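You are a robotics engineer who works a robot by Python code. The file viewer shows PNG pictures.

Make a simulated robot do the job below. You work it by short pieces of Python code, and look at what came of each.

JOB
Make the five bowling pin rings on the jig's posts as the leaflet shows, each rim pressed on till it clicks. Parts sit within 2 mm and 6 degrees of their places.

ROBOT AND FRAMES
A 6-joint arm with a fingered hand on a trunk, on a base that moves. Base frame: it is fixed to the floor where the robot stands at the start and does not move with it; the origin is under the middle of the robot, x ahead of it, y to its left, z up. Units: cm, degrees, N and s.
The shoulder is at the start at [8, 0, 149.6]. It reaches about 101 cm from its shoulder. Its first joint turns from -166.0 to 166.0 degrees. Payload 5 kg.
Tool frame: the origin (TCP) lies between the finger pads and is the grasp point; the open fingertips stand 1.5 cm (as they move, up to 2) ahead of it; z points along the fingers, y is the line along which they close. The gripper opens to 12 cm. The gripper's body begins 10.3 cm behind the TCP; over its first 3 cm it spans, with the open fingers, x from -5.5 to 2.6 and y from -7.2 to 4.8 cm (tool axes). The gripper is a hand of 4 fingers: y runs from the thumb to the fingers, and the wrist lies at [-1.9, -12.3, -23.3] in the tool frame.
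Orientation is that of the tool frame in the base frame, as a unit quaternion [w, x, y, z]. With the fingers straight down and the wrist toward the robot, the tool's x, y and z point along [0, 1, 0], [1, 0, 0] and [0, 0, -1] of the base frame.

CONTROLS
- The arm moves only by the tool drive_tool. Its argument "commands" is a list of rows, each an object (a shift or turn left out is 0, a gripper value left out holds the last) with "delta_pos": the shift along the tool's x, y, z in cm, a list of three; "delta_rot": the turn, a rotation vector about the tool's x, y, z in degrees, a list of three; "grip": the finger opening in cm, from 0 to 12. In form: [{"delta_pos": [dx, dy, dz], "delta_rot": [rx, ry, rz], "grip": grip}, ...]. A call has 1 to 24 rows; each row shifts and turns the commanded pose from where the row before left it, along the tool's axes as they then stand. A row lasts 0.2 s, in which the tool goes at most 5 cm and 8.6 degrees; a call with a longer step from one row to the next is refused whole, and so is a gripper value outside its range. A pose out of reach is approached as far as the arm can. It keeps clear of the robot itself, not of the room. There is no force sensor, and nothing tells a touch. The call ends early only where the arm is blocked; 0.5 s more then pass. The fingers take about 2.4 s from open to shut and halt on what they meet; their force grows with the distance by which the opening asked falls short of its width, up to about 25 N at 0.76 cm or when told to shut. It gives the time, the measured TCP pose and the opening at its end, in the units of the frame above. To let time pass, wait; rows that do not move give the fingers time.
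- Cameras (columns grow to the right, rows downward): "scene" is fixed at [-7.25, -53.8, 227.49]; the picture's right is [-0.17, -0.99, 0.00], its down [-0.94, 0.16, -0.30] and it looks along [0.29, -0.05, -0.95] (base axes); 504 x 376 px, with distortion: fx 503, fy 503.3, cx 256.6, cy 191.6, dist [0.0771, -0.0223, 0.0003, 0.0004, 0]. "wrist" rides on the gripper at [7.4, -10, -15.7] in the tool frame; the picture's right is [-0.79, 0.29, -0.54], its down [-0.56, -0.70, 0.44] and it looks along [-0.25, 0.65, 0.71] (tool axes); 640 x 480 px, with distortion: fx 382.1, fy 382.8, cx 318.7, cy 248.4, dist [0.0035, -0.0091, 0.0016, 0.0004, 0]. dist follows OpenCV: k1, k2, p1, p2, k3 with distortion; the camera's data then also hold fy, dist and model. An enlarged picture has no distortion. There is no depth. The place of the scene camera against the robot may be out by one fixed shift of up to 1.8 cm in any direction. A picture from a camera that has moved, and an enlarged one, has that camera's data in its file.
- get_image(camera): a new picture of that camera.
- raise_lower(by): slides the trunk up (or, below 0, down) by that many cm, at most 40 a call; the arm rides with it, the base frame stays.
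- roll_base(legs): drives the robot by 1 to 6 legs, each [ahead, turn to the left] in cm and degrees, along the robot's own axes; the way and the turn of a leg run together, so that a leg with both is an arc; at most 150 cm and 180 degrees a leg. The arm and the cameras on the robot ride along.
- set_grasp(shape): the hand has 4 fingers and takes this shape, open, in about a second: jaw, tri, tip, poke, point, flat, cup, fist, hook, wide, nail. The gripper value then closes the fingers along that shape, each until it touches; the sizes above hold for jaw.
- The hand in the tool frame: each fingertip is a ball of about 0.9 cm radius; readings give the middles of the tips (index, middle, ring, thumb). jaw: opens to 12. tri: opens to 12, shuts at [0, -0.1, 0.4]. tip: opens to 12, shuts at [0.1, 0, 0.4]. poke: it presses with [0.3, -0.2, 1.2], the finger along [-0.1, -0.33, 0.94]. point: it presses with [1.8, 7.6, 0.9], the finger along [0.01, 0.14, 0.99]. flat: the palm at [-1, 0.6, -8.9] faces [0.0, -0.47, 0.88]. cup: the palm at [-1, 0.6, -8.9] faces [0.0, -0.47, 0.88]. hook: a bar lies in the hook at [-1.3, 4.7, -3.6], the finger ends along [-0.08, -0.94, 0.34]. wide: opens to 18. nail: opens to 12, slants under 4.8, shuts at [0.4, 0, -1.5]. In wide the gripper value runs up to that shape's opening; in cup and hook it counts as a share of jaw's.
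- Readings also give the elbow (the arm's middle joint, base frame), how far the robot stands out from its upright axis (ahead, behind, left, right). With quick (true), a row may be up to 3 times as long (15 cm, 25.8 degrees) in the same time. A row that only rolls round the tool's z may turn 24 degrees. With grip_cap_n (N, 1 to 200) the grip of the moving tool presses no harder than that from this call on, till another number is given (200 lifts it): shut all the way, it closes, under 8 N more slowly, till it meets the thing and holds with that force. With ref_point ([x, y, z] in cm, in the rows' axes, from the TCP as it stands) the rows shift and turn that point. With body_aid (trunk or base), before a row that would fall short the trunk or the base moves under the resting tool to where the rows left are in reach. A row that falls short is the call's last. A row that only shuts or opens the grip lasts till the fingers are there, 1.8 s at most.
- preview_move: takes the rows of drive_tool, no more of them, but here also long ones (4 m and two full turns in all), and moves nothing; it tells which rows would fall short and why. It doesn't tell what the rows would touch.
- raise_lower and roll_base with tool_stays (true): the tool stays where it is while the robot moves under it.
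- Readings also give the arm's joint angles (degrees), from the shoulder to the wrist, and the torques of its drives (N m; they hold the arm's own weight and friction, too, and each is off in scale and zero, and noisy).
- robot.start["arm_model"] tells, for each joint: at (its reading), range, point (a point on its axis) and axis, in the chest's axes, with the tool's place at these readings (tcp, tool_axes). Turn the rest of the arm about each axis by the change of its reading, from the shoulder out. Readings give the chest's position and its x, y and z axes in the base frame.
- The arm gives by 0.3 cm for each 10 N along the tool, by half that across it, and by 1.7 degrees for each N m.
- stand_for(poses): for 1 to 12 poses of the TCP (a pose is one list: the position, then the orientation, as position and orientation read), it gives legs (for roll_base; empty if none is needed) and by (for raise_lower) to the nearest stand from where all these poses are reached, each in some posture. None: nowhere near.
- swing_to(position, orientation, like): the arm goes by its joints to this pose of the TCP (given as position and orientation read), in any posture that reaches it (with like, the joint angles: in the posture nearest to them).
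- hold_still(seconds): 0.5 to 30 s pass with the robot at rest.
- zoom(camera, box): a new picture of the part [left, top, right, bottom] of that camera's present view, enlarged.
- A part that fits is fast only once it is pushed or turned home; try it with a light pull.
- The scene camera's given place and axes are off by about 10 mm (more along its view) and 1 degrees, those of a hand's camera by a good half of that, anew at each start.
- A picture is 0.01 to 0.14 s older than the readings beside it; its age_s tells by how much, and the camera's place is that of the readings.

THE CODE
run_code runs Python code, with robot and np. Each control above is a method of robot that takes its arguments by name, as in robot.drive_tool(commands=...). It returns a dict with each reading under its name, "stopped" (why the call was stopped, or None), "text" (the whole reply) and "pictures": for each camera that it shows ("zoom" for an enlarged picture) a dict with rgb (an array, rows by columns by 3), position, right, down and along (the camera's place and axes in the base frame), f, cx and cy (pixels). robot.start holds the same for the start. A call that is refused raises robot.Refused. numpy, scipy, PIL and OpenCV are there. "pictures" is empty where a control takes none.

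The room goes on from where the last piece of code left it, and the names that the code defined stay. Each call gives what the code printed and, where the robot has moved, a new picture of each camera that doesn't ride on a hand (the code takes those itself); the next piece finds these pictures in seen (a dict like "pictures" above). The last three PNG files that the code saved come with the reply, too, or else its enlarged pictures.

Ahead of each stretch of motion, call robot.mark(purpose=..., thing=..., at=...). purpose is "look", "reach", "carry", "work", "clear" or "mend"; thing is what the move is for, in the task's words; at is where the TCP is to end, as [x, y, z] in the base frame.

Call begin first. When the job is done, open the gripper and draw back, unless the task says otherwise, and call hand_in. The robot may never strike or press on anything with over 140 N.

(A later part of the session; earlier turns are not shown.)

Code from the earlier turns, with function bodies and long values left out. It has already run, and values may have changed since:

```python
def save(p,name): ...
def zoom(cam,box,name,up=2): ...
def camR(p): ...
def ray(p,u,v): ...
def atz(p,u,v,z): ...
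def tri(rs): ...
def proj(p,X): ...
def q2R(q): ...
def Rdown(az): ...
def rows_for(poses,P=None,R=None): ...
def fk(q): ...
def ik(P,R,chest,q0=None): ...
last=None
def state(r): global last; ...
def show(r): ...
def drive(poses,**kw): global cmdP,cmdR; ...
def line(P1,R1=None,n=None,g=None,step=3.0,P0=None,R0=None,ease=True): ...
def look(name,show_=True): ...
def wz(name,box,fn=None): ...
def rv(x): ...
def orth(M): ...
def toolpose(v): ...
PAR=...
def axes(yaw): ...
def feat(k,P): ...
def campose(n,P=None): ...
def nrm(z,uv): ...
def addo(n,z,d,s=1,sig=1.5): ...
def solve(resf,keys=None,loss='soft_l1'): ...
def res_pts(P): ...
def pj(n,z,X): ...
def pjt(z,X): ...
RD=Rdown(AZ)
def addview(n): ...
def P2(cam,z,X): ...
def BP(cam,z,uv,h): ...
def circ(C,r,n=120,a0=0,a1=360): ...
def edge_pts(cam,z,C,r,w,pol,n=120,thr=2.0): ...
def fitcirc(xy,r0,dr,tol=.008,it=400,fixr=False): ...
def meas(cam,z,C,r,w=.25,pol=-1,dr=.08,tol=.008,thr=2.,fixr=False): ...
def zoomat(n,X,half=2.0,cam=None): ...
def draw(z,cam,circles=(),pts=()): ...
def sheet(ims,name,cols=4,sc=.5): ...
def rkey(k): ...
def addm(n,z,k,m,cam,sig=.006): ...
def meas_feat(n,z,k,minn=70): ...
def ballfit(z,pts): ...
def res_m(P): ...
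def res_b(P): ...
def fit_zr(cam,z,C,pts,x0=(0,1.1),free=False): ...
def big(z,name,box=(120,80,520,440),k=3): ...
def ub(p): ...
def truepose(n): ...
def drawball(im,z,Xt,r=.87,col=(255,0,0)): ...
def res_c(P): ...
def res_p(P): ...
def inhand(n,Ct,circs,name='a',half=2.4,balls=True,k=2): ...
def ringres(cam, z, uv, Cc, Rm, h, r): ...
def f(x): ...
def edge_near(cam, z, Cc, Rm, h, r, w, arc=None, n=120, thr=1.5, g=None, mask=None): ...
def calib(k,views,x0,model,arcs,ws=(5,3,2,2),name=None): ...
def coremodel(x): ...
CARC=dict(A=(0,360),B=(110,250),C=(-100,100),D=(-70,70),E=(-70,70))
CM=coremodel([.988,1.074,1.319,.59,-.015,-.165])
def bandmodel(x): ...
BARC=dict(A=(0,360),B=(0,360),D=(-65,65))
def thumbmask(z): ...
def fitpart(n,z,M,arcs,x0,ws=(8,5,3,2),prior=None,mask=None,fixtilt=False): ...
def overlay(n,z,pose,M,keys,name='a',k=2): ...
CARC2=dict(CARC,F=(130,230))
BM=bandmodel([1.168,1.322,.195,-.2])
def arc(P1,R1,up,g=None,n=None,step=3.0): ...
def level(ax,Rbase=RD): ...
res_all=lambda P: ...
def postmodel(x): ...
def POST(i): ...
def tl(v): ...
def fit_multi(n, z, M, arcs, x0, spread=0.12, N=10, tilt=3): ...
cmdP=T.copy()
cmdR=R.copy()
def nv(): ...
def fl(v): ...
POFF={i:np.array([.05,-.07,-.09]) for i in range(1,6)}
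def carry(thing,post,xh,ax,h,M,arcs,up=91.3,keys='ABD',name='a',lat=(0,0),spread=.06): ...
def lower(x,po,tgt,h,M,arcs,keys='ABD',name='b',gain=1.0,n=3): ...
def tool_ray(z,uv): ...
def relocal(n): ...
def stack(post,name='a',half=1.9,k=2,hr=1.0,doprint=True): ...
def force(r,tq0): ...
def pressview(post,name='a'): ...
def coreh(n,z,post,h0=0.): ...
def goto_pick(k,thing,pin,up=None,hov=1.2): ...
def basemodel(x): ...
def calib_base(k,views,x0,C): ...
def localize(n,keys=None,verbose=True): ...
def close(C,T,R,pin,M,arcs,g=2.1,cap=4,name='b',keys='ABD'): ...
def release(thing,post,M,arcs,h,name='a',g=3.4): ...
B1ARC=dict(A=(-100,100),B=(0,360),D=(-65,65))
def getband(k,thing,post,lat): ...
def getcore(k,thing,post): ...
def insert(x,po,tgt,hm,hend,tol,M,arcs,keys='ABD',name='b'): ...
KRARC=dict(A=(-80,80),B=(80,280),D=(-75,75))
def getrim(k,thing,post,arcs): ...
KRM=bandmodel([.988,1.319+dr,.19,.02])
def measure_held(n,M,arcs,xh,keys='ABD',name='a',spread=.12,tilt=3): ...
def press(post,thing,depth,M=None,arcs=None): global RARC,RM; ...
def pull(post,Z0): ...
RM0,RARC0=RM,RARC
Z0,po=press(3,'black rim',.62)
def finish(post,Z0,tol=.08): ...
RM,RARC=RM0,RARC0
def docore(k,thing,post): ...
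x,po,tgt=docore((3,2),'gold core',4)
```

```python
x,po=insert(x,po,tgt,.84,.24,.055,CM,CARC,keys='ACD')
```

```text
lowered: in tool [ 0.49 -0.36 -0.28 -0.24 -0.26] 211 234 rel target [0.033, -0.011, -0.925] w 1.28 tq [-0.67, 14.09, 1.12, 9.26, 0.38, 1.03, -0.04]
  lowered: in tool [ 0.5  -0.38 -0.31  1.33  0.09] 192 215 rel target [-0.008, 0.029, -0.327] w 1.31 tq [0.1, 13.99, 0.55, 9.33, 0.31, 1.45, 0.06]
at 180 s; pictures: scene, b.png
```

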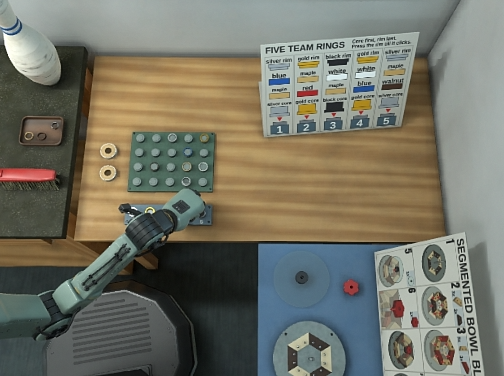

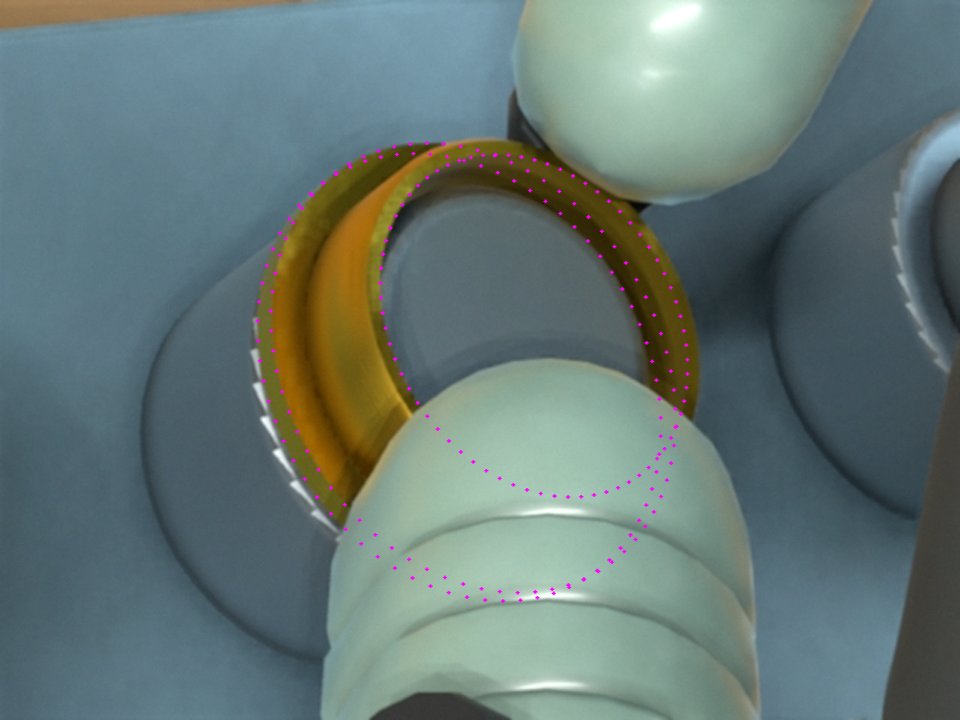

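```python
r=drive([(cmdP+[0,0,-.12],cmdR,None)])
po=release('gold core',4,CM,CARC,.2);LAT=np.clip((RD.T@(po[0]-POST(4)))[:2],-.035,.035)
x,po,tgt=getband((1,3),'blue band',4,LAT*.6)
x,po=insert(x,po,tgt,.99,.47,.075,BM,BARC,name='c')
```

```text
released gold core w 3.4 tilt [-0.07  0.13] 257 268 rel post [-0.028, 0.069, -0.152] want h 0.2
v129 2 marks 7 feet rms 0.23 true-cmd [0.11 0.14 0.  ] rot [ 0.1  -0.02  0.06] true-read [ 0.    0.06 -0.01]
  hover: peg in tool [ 0.4  -0.13  0.7 ] 0
v130 2 marks 7 feet rms 0.22 true-cmd [ 0.1   0.14 -0.05] rot [-0.02  0.04  0.04] true-read [ 0.02 -0.01 -0.01]
  down: peg in tool [ 0.48 -0.22 -0.66] tq [0.05, 21.26, 0.82, 9.47, -0.11, 1.29, 0.03]
t 186.9 pos [51.4, -42.54, 86.84] err [ 0.08  0.15 -0.05] roterr [-0.07 -0.15  0.12] w 1.76 stop None
  tips [[0.45, 1.67, -1.38], [-1.1, -0.43, -6.17], [-3.32, -0.77, -7.01], [0.29, -2.25, -1.63]] tq [-0.54, 20.64, 0.85, 9.55, 0.03, 0.9, -0.02]
  closed: part in tool [ 0.58 -0.28 -0.61  0.08  0.1 ] 196 207 part-peg [0.094, -0.072, -0.005]
t 189.1 pos [32.87, -39.7, 88.28] err [ 0.14 -0.01 -0.04] roterr [0.04 0.02 0.01] w 1.69 stop None
  tips [[0.31, 1.72, -1.43], [-1.16, -0.35, -6.75], [-3.29, -0.64, -7.54], [0.27, -2.16, -1.58]] tq [-1.31, 14.02, 0.27, 8.75, 0.2, 1.15, 0.0]
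  hover: in tool [ 0.55 -0.26 -0.59  0.61  0.25] 175 186 rel target [0.041, 0.083, -1.249] true-cmd [ 0.2   0.04 -0.02]
  lowered: in tool [ 0.55 -0.25 -0.58  0.59  0.19] 192 202 rel target [-0.026, 0.027, -1.07] w 1.69 tq [-0.32, 13.22, 1.04, 9.28, 0.37, 1.15, -0.1]
  lowered: in tool [ 0.56 -0.27 -0.61  1.01  0.21] 189 211 rel target [0.004, 0.016, -0.475] w 1.69 tq [-0.77, 13.04, 0.34, 9.36, 0.35, 1.15, -0.04]
at 191 s; pictures: scene, a.png, b.png, c.png
```

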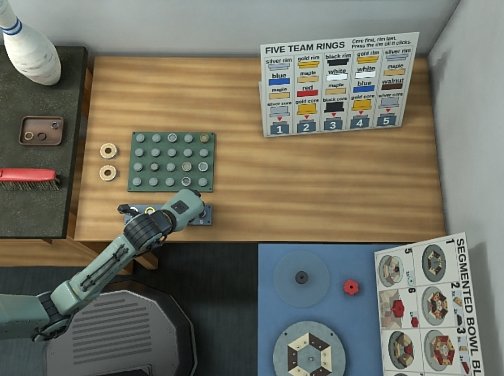

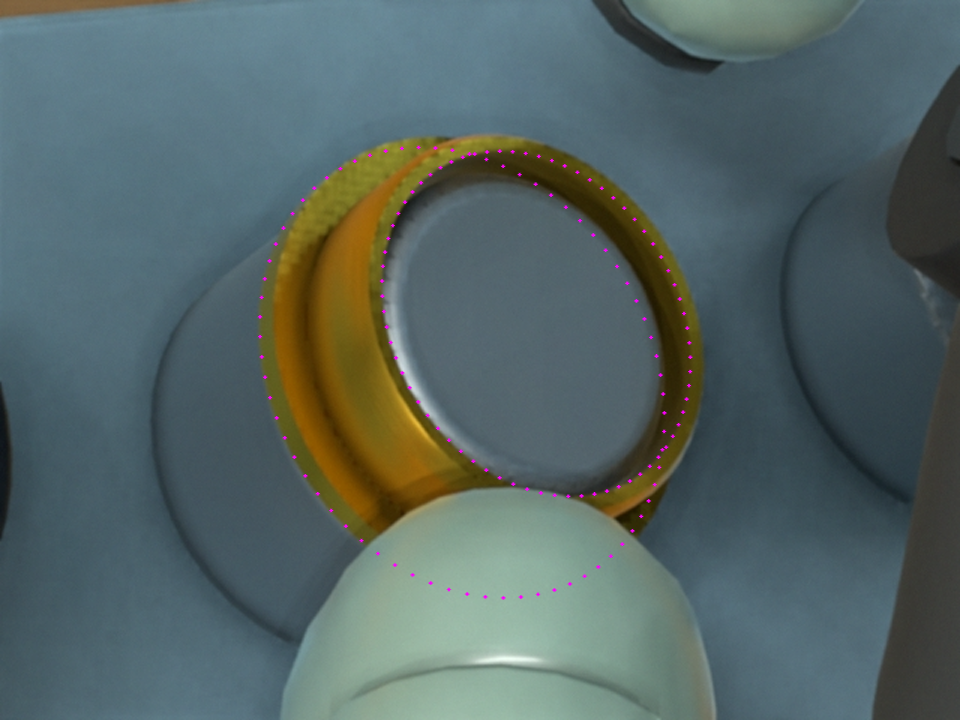

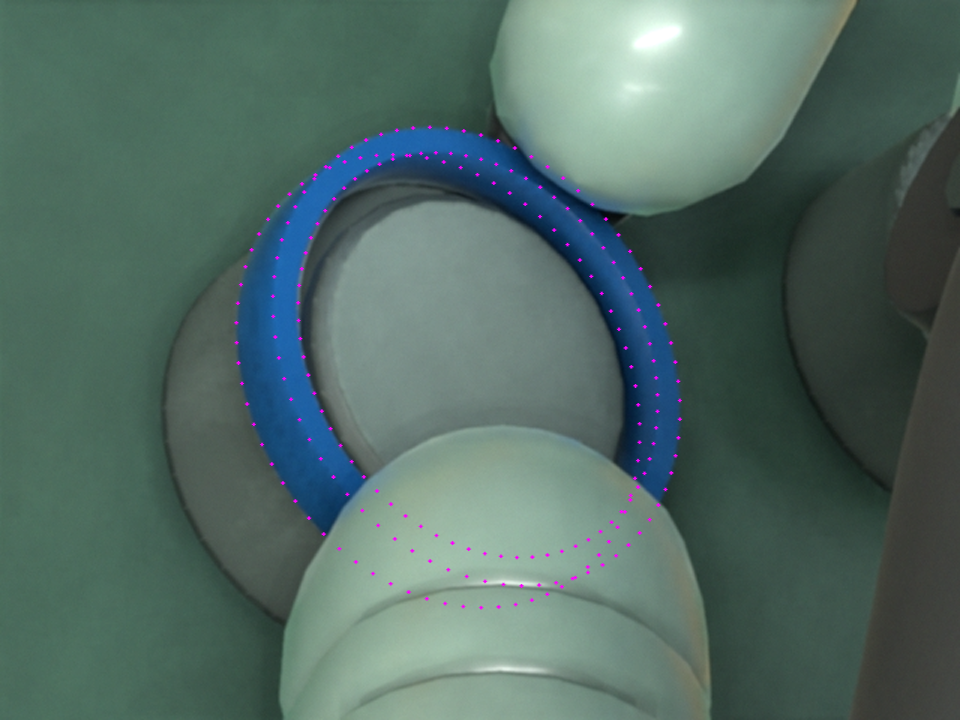

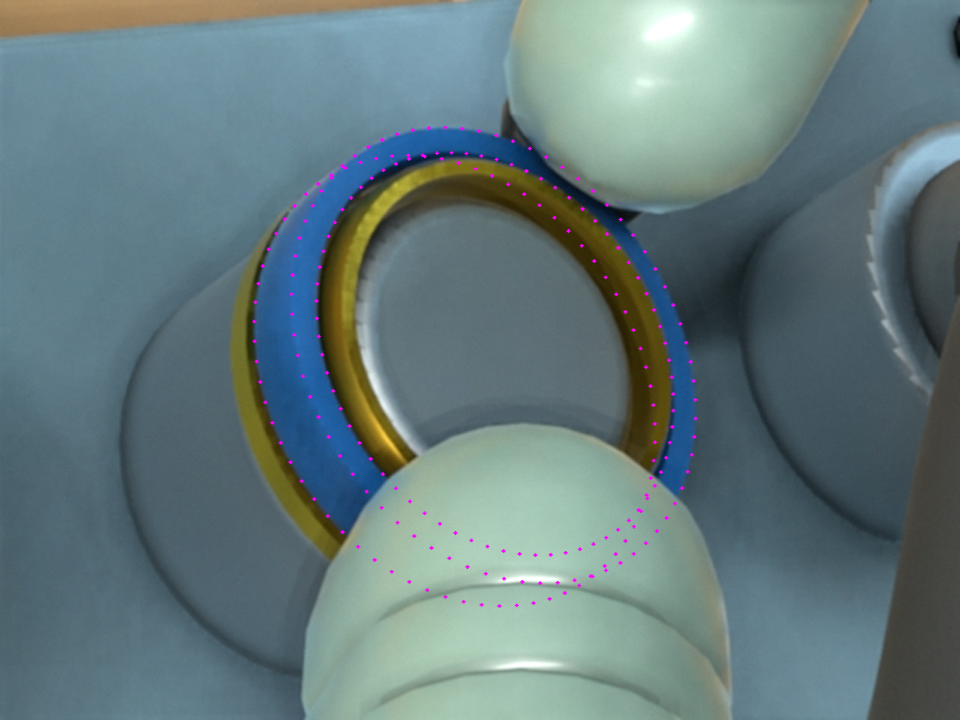

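```python
po=release('blue band',4,BM,B1ARC,.4)
BPIN=[.4,-.22,-.6];OFF=np.array([.13,.07,-.06])
x,po,tgt=getband((2,4),'white band',4,LAT*.6)
x,po=insert(x,po,tgt,.99,.8,.075,BM,BARC,name='c')
```

```text
released blue band w 3.45 tilt [ 0.17 -0.12] 174 176 rel post [-0.025, 0.045, -0.368] want h 0.4
v136 5 marks 9 feet rms 0.2 true-cmd [0.22 0.2  0.1 ] rot [ 0.07 -0.08  0.08] true-read [ 0.02 -0.03 -0.02]
  hover: peg in tool [ 0.25 -0.18  0.76] 0
v137 5 marks 9 feet rms 0.21 true-cmd [ 0.15  0.07 -0.02] rot [-0.06 -0.04  0.1 ] true-read [ 0.11 -0.06 -0.05]
  down: peg in tool [ 0.54 -0.28 -0.72] tq [-0.81, 21.88, 0.9, 9.89, 0.02, 1.19, 0.11]
t 196.8 pos [46.08, -46.56, 86.83] err [ 0.06  0.   -0.03] roterr [-0.11 -0.04  0.12] w 1.76 stop None
  tips [[0.49, 1.74, -1.43], [-1.08, -0.36, -6.1], [-3.35, -0.79, -7.09], [0.31, -2.09, -1.61]] tq [0.17, 21.48, 0.79, 9.35, 0.08, 1.24, 0.1]
  closed: part in tool [ 0.51 -0.21 -0.55  0.38  0.13] 190 213 part-peg [0.108, 0.061, 0.005]
t 198.8 pos [32.7, -39.46, 88.42] err [0.   0.14 0.05] roterr [-0.06 -0.15  0.01] w 1.69 stop None
  tips [[0.49, 1.74, -1.43], [-1.11, -0.24, -6.73], [-3.31, -0.63, -7.68], [0.31, -2.09, -1.61]] tq [-0.59, 14.29, 0.59, 8.56, 0.15, 1.02, 0.1]
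  hover: in tool [ 0.49 -0.22 -0.5  -0.93 -0.53] 185 206 rel target [-0.1, -0.11, -1.227] true-cmd [ 0.02  0.07 -0.  ]
  lowered: in tool [ 0.52 -0.27 -0.57 -0.96  0.03] 183 210 rel target [0.002, -0.017, -1.11] w 1.69 tq [-0.55, 12.97, 0.26, 8.9, 0.42, 1.16, 0.03]
  lowered: in tool [ 0.51 -0.25 -0.54 -1.01 -0.08] 189 206 rel target [0.002, 0.058, -0.792] w 1.69 tq [-1.6, 13.32, 0.8, 9.0, 0.16, 1.01, 0.14]
at 200 s; pictures: scene, a.png, b.png, c.png
```

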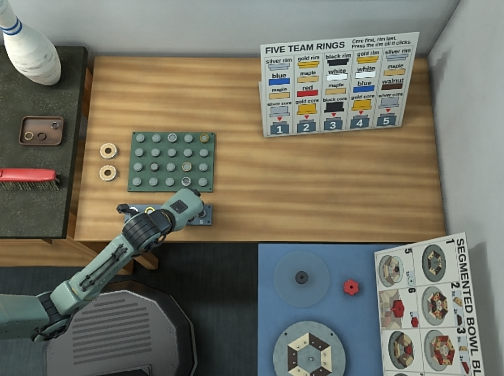

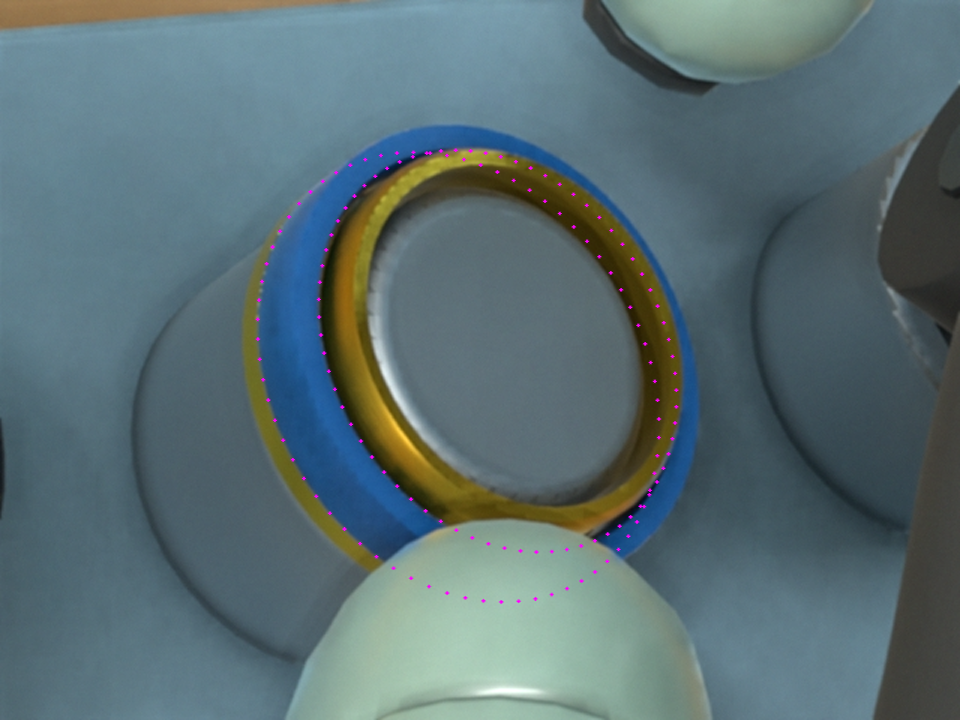

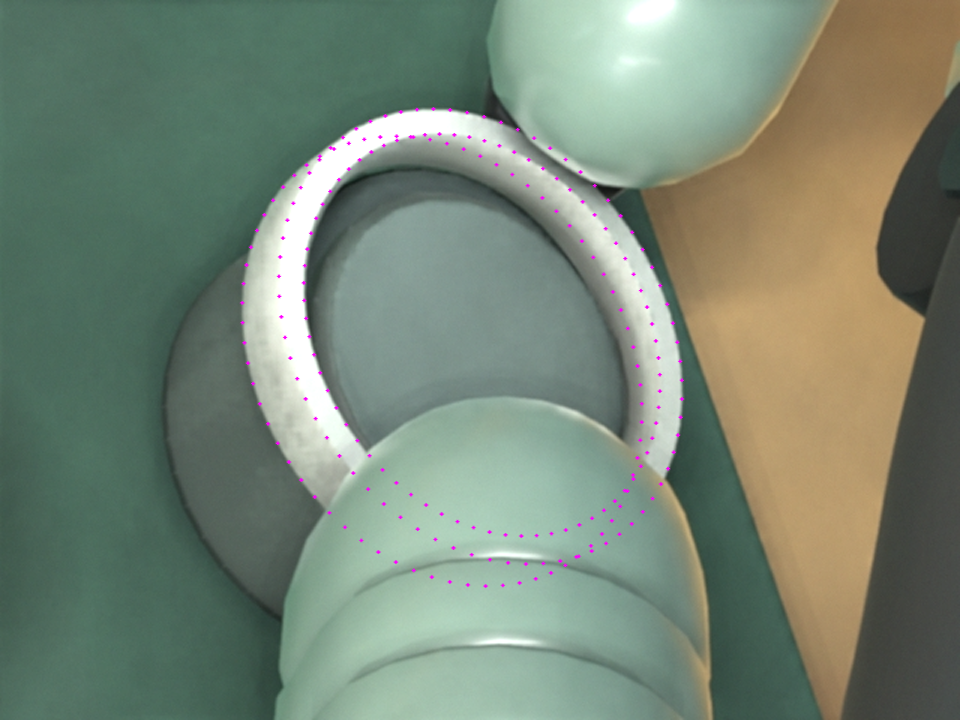

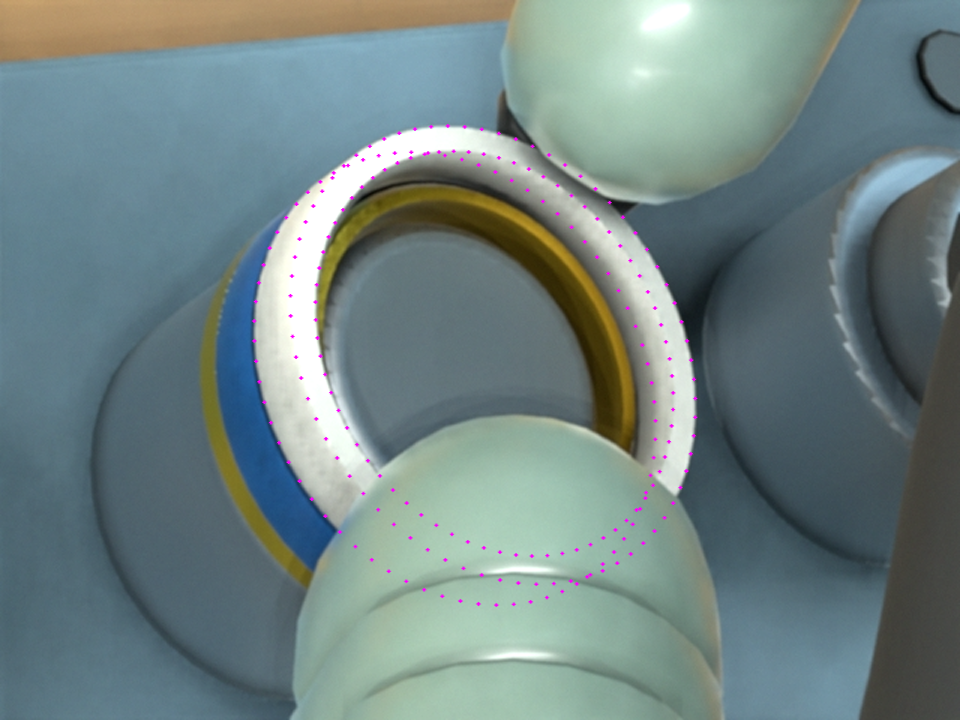

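```python
po=release('white band',4,BM,BARC,.8);LATB=(RD.T@(po[0]-POST(4)))[:2]
xh,ax=getrim((0,4),'gold rim',4,RARC)
assert abs(xh[2]+.6)<.12 and np.abs(xh[3:]).max()<5 and 1.5<last['width']<2.0
x,po,tgt,q=carry('gold rim',4,xh,ax,1.48,RM,RARC,up=90.0,lat=LATB*.6,keys='AD',name='b')
assert q>.75 and np.abs(x[:3]-xh[:3]).max()<.17
x,po=insert(x,po,tgt,1.21,1.1,.07,RM,RARC,keys='AD',name='c')
```

```text
released white band w 3.41 tilt [ 0.03 -0.02] 218 231 rel post [0.001, 0.045, -0.795] want h 0.8
v143 3 marks 3 feet rms 0.34 true-cmd [0.29 0.18 0.04] rot [-0.11 -0.11  0.11] true-read [0.08 0.01 0.1 ]
  hover: peg in tool [ 0.23 -0.26  0.66] 0
v144 2 marks 3 feet rms 0.32 true-cmd [0.17 0.1  0.09] rot [-0.22 -0.08  0.1 ] true-read [0.12 0.03 0.05]
  down: peg in tool [ 0.56 -0.23 -0.6 ] tq [-0.66, 25.94, 0.73, 9.38, -0.02, 1.24, 0.03]
t 206.4 pos [55.26, -48.1, 86.82] err [0.19 0.01 0.06] roterr [-0.22 -0.08  0.12] w 1.7 stop None
  tips [[0.42, 1.61, -1.37], [-1.13, -0.41, -6.15], [-3.31, -0.78, -7.12], [0.3, -2.06, -1.68]] tq [-0.64, 24.45, 0.72, 8.46, 0.08, 0.92, 0.15]
  closed: part in tool [ 0.44 -0.31 -0.65  0.42  0.68] 155 174 part-peg [0.02, -0.001, 0.003]
  lifted [ 0.43 -0.3  -0.61 -0.9   0.39] 154 176 [-0.0, -0.013, -0.736] 1.73
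t 209.6 pos [32.99, -39.58, 88.61] err [0.1  0.04 0.08] roterr [-0.08 -0.28  0.12] w 1.73 stop None
  tips [[0.42, 1.61, -1.37], [-1.1, -0.32, -6.66], [-3.31, -0.65, -7.57], [0.3, -2.06, -1.68]] tq [-0.58, 14.25, 1.28, 8.7, 0.21, 1.05, 0.03]
  hover: in tool [ 0.38 -0.21 -0.49 -0.56 -1.25] 161 174 rel target [0.044, 0.228, -1.384] true-cmd [0.25 0.01 0.01]
  lowered: in tool [ 0.42 -0.3  -0.6  -0.32 -0.72] 165 177 rel target [0.024, -0.02, -1.399] w 1.73 tq [-0.44, 14.27, 0.71, 8.63, 0.29, 1.11, 0.05]
  lowered: in tool [ 0.41 -0.27 -0.58 -0.43  0.05] 165 176 rel target [-0.022, 0.043, -1.081] w 1.75 tq [-1.04, 13.7, 0.3, 8.72, 0.26, 0.92, -0.01]
at 211 s; pictures: scene, a.png, b.png, c.png
```

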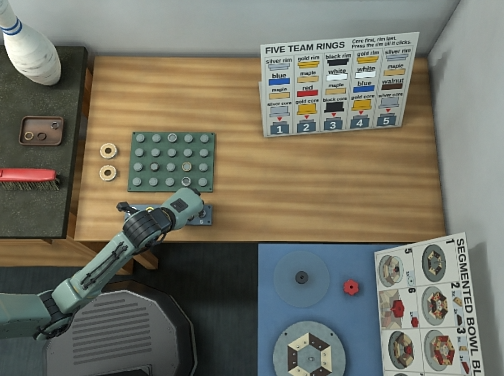

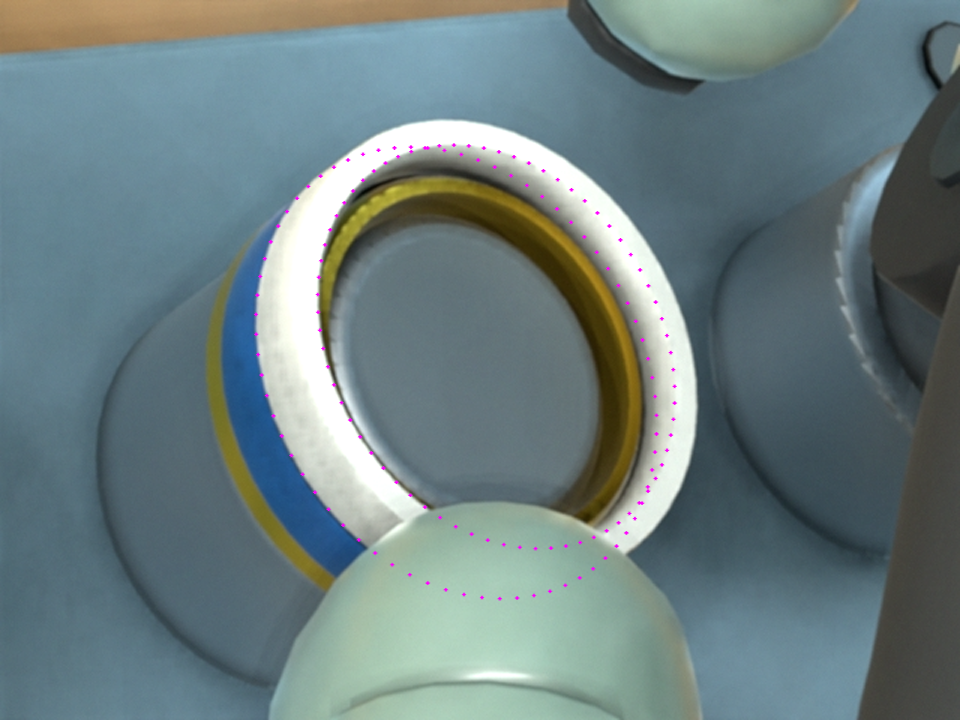

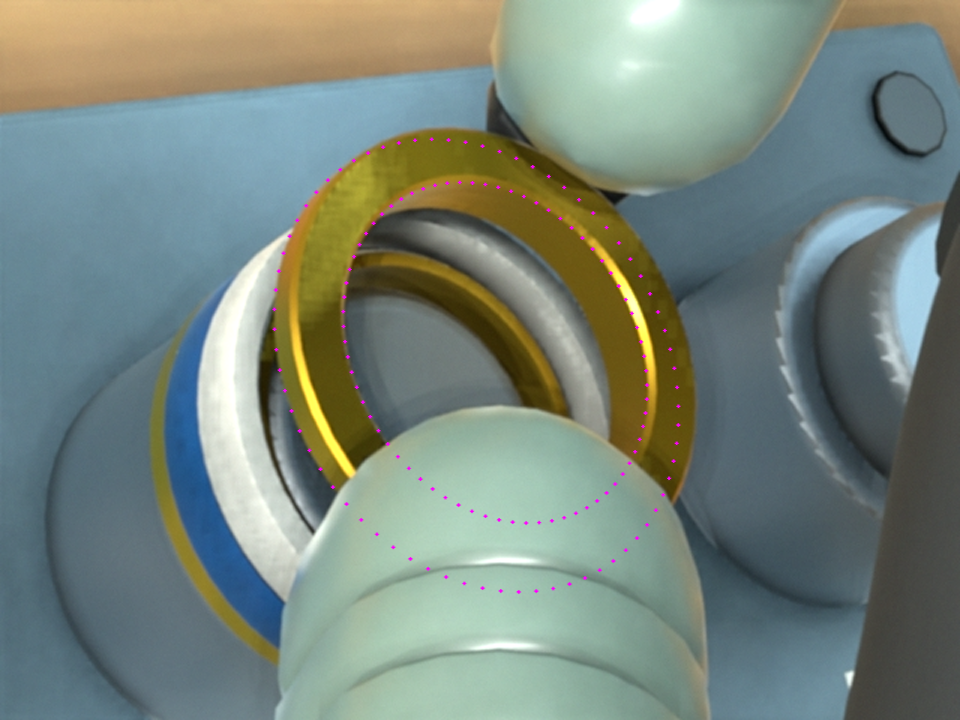

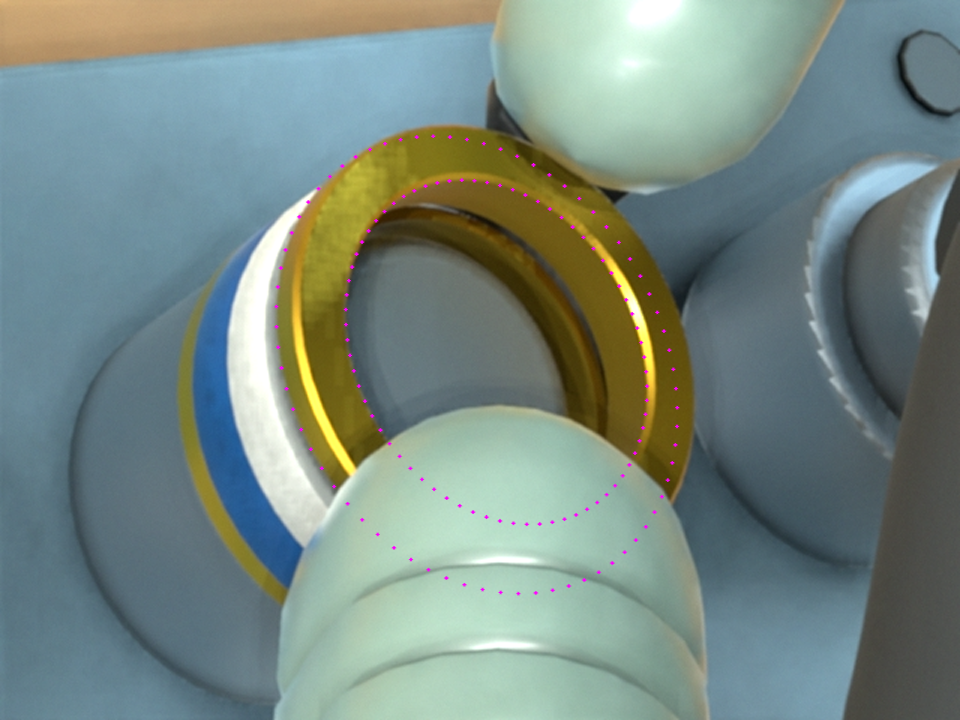

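```python
Z0,po=press(4,'gold rim',.6)
if po[0][2]-POST(4)[2]<1.07: po=pull(4,Z0)
```

```text
press F [-0.28  1.19  8.37] err [ 0.12 -0.02  0.39] w 1.86
v150 rim in tool [ 0.47 -0.36 -0.8  -0.44  0.62] 165 173 rel post [0.023, -0.033, -1.055]
w 1.77
v151 rim in tool [ 0.48 -0.39 -0.77 -0.42  1.56] 160 171 rel post [0.002, -0.109, -1.474]
at 213 s; pictures: scene, a.png, b.png
```

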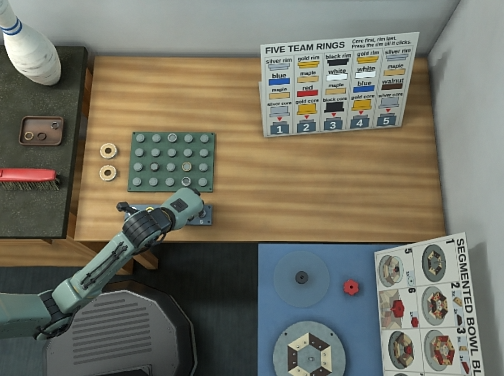

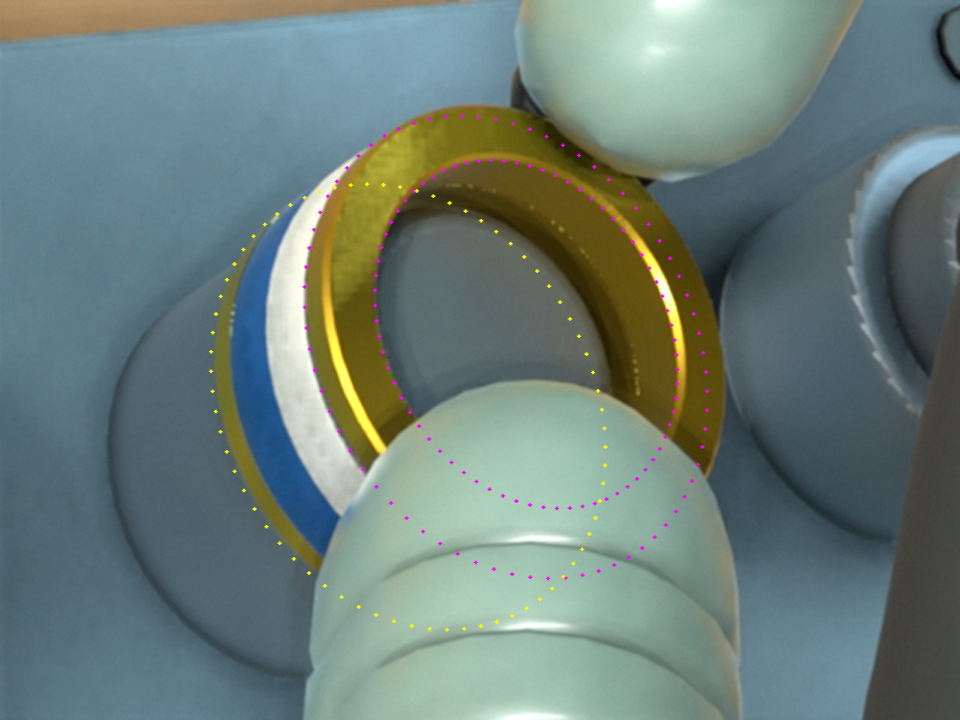

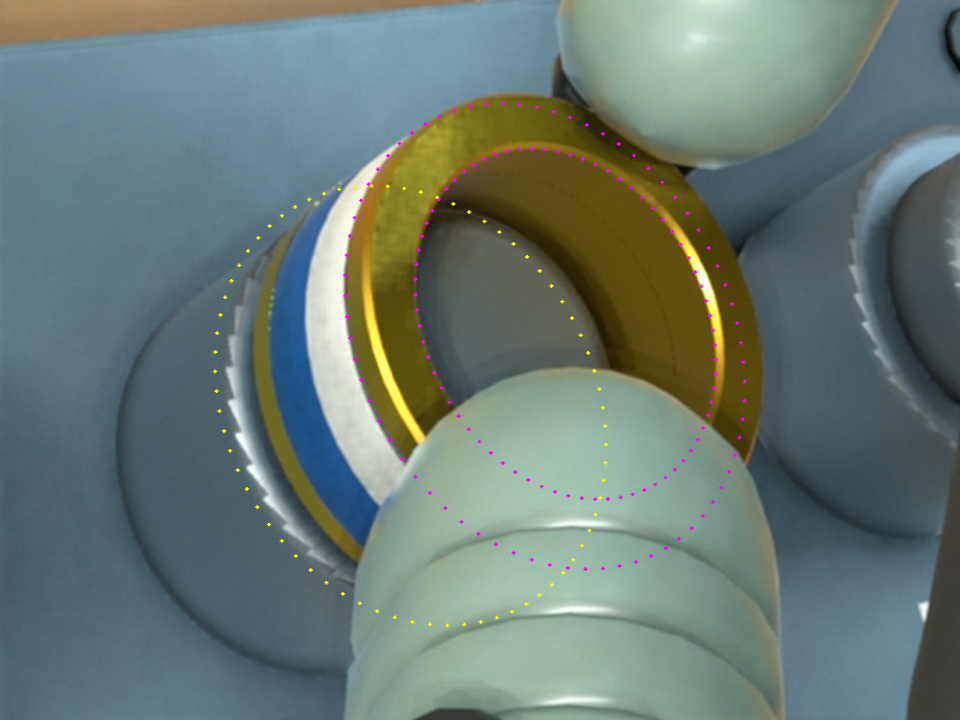

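```python
finish(4,Z0-.12)
x,po,tgt=docore((3,3),'silver core',5)
```

```text
w 3.48
v152 rim in tool [ 0.58 -0.29 -0.79  0.06 -0.33] 217 221 rel post [0.006, -0.06, -1.026]
v153 4 marks 13 feet rms 0.21 true-cmd [0.21 0.1  0.  ] rot [ 0.38 -0.25  0.13] true-read [ 0.14 -0.03  0.03]
  hover: peg in tool [ 0.34 -0.3   0.96] 0
v154 3 marks 13 feet rms 0.11 true-cmd [ 0.12  0.1  -0.1 ] rot [ 0.29 -0.19  0.1 ] true-read [ 0.04  0.03 -0.02]
  down: peg in tool [ 0.49 -0.23 -0.4 ] tq [-0.66, 17.6, -0.05, 9.68, 0.05, 1.27, 0.11]
t 219.0 pos [42.47, -41.16, 87.15] err [ 0.16  0.02 -0.08] roterr [ 0.16 -0.43  0.12] w 1.25 stop None
  tips [[0.42, 1.41, -1.34], [-1.1, -0.41, -6.21], [-3.33, -0.95, -7.06], [0.22, -2.0, -1.65]] tq [-0.45, 17.33, 0.97, 8.97, 0.13, 0.98, 0.06]
  closed: part in tool [ 0.46 -0.38 -0.25  0.01  0.45] 197 227 part-peg [0.038, -0.08, -0.041]
  lifted [ 0.46 -0.39 -0.26  0.65  0.02] 220 257 [0.094, 0.032, -0.807] 1.25
t 221.4 pos [32.04, -44.31, 88.56] err [-0.01  0.09  0.02] roterr [ 0.03 -0.31  0.01] w 1.25 stop None
  tips [[0.42, 1.41, -1.34], [-1.06, -0.33, -6.7], [-3.23, -0.62, -7.6], [0.22, -2.0, -1.65]] tq [-0.53, 16.23, 0.58, 8.97, 0.32, 1.14, 0.07]
  hover: in tool [ 0.45 -0.37 -0.24 -0.34 -0.22] 207 230 rel target [-0.033, -0.034, -1.09] true-cmd [ 0.11  0.06 -0.04]
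at 221 s; pictures: scene, a.png, b.png, c.png
```

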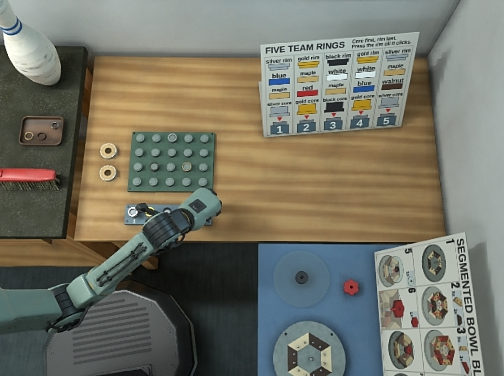

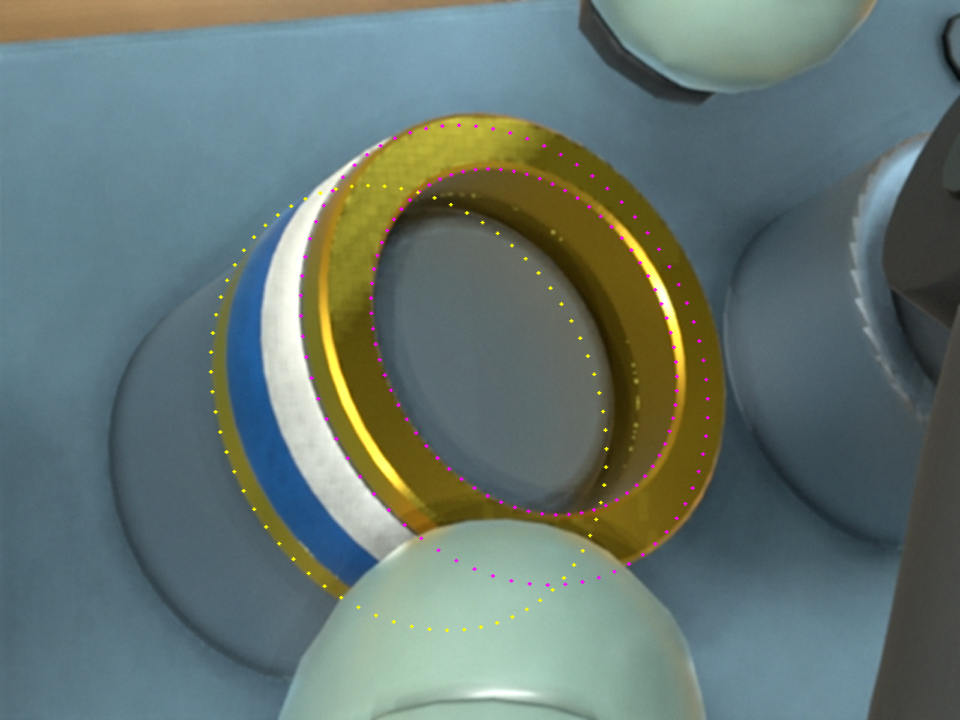

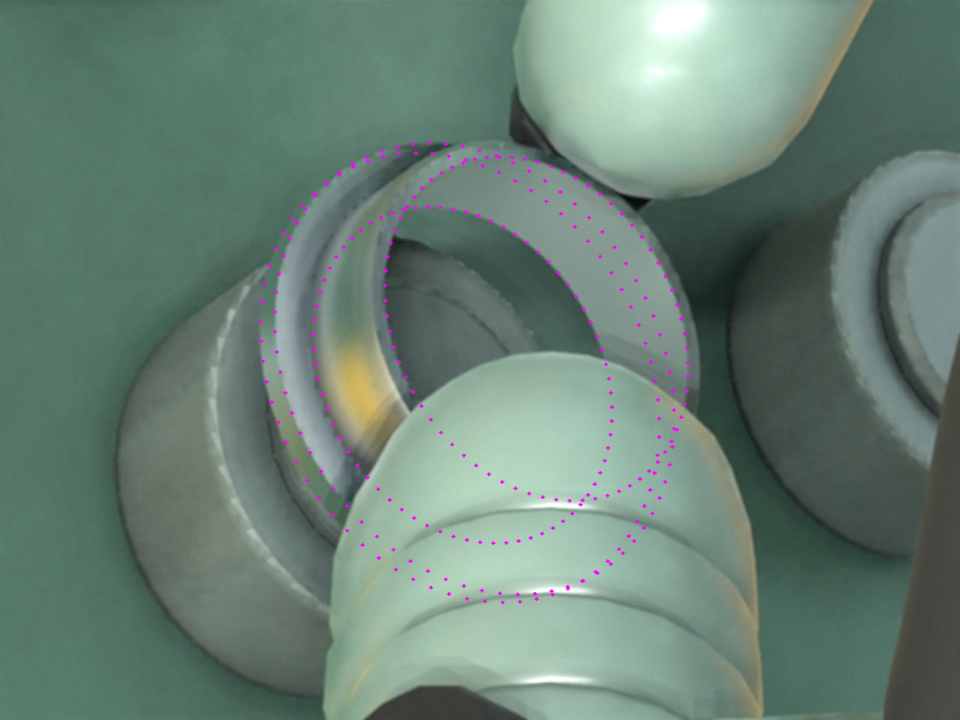

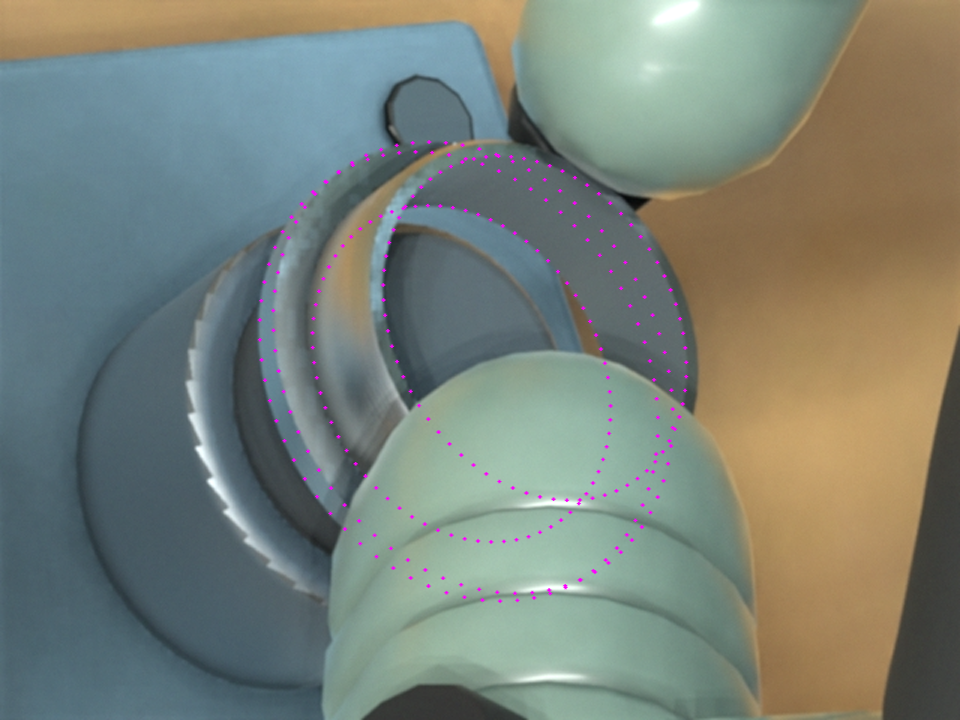

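```python
x0=x.copy()
x,po=lower(x,po,tgt,.74,CM,CARC,keys='ACD',n=2,name='a',gain=.6)
if np.linalg.norm((po[0]-tgt)[:2])<.075 and np.abs(x[3:]).max()<3:
    x,po=lower(x,po,tgt,.2,CM,CARC,keys='ACD',n=3,name='b',gain=.5)
```

```text
lowered: in tool [ 0.44 -0.37 -0.23 -0.42 -0.69] 212 237 rel target [0.014, -0.045, -0.722] w 1.25 tq [-0.67, 16.14, 1.04, 9.13, 0.41, 1.17, 0.17]
  lowered: in tool [ 0.45 -0.36 -0.23 -0.38  0.64] 181 224 rel target [-0.023, 0.002, -0.291] w 1.25 tq [-0.78, 16.24, 1.14, 9.16, 0.36, 1.18, 0.07]
at 223 s; pictures: scene, a.png, b.png
```

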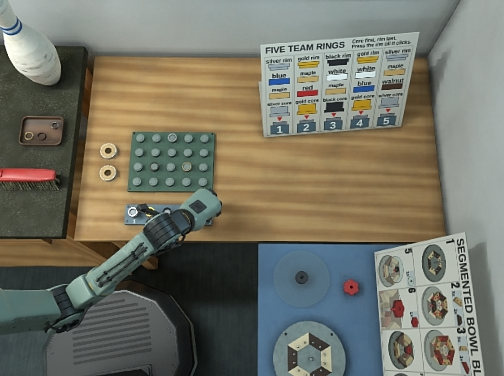

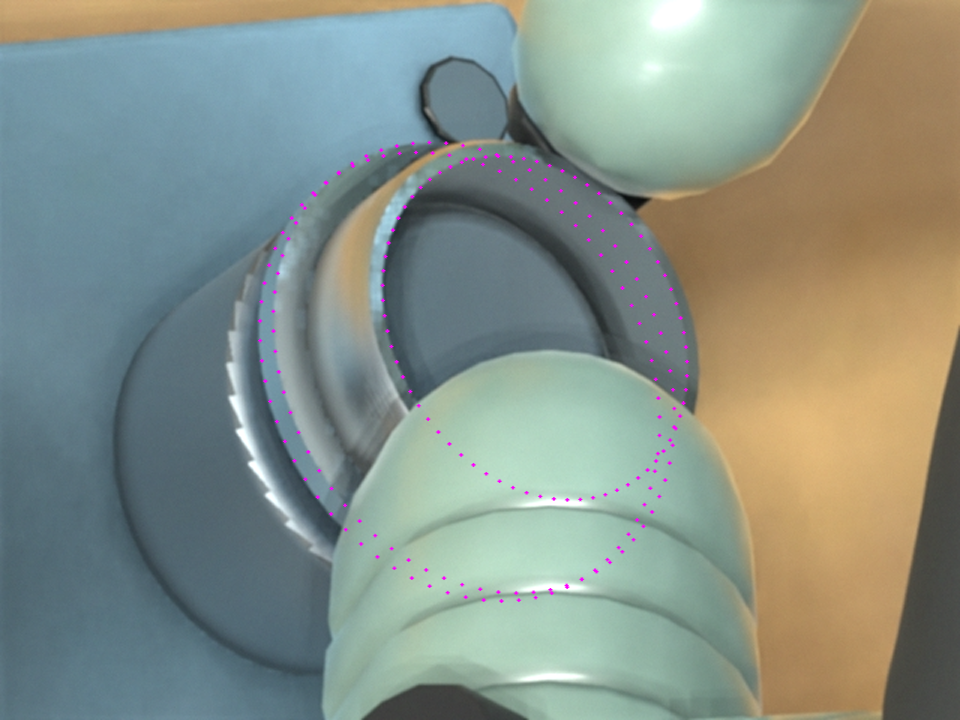

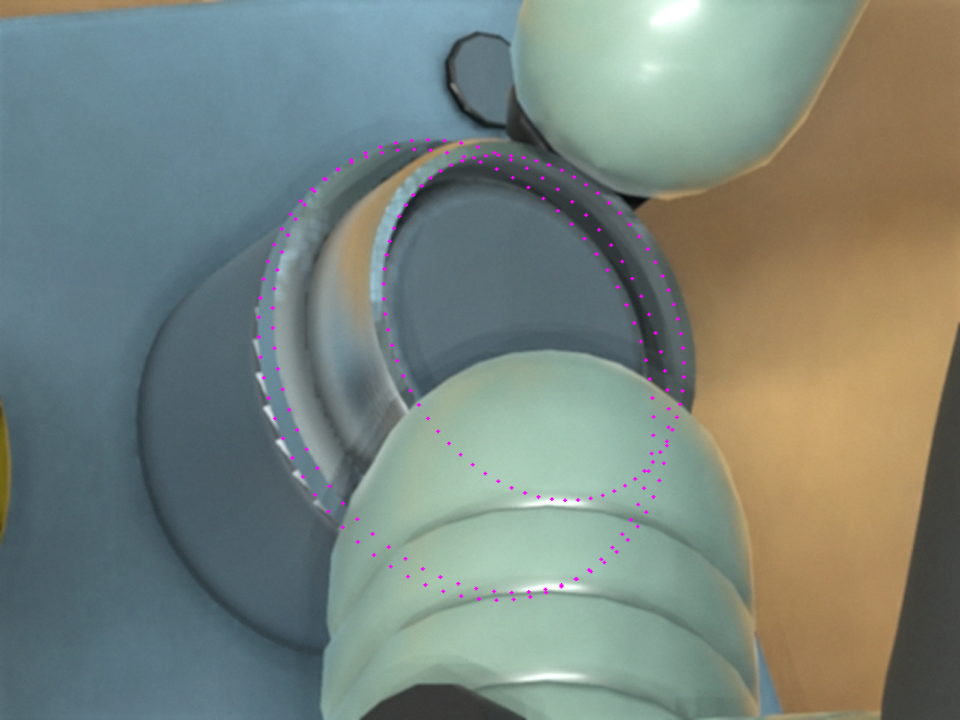

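```python
po=release('silver core',5,CM,CARC,.2);LAT=np.clip((RD.T@(po[0]-POST(5)))[:2],-.035,.035)
OFF=np.array([.16,.08,-.03])
x,po,tgt=getband((2,1),'walnut band',5,LAT*.6)
x,po=insert(x,po,tgt,.99,.47,.075,BM,BARC,name='c')
```

```text
released silver core w 3.43 tilt [-0.08  0.31] 222 255 rel post [-0.045, 0.023, -0.143] want h 0.2
v161 4 marks 8 feet rms 0.23 true-cmd [ 0.28  0.12 -0.17] rot [-0.28 -0.18  0.22] true-read [ 0.05 -0.01 -0.07]
  hover: peg in tool [ 0.29 -0.27  0.46] 0
v162 2 marks 9 feet rms 0.21 true-cmd [ 0.12  0.06 -0.11] rot [-0.39 -0.11  0.2 ] true-read [0.2  0.09 0.09]
  down: peg in tool [ 0.56 -0.16 -0.54] tq [-0.51, 16.46, 0.93, 9.56, -0.13, 1.23, 0.03]
t 229.0 pos [48.48, -32.32, 86.84] err [ 0.1   0.03 -0.11] roterr [-0.39 -0.26  0.23] w 1.86 stop None
  tips [[0.37, 1.65, -1.34], [-1.12, -0.47, -6.1], [-3.27, -0.8, -7.16], [0.38, -2.16, -1.62]] tq [-0.21, 16.71, 0.31, 9.08, 0.05, 1.13, 0.01]
  closed: part in tool [ 0.54 -0.17 -0.52  0.21 -0.92] 170 188 part-peg [0.092, 0.018, 0.045]
t 231.1 pos [31.92, -44.48, 88.38] err [ 0.04 -0.16 -0.01] roterr [-0.01 -0.15  0.01] w 1.76 stop None
  tips [[0.48, 1.7, -1.43], [-1.09, -0.37, -6.68], [-3.34, -0.58, -7.65], [0.38, -2.16, -1.62]] tq [-0.85, 15.64, 0.6, 9.69, 0.33, 1.09, 0.06]
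  hover: in tool [ 0.53 -0.19 -0.46 -1.72 -0.33] 148 174 rel target [-0.103, 0.045, -1.199] true-cmd [ 0.11 -0.06 -0.01]
  lowered: in tool [ 0.54 -0.23 -0.5  -1.74 -0.06] 155 178 rel target [0.074, -0.037, -1.043] w 1.76 tq [-0.28, 17.03, 0.93, 8.89, 0.45, 1.09, 0.09]
  lowered: in tool [ 0.54 -0.22 -0.48 -1.7  -0.22] 159 181 rel target [0.038, -0.01, -1.04] w 1.76 tq [-0.01, 16.29, 0.53, 9.47, 0.45, 1.04, 0.01]
  lowered: in tool [ 0.54 -0.21 -0.48 -1.48 -0.31] 146 193 rel target [0.031, 0.012, -0.506] w 1.76 tq [-0.64, 16.5, 1.38, 8.83, 0.54, 1.12, -0.08]
at 233 s; pictures: scene, a.png, b.png, c.png
```

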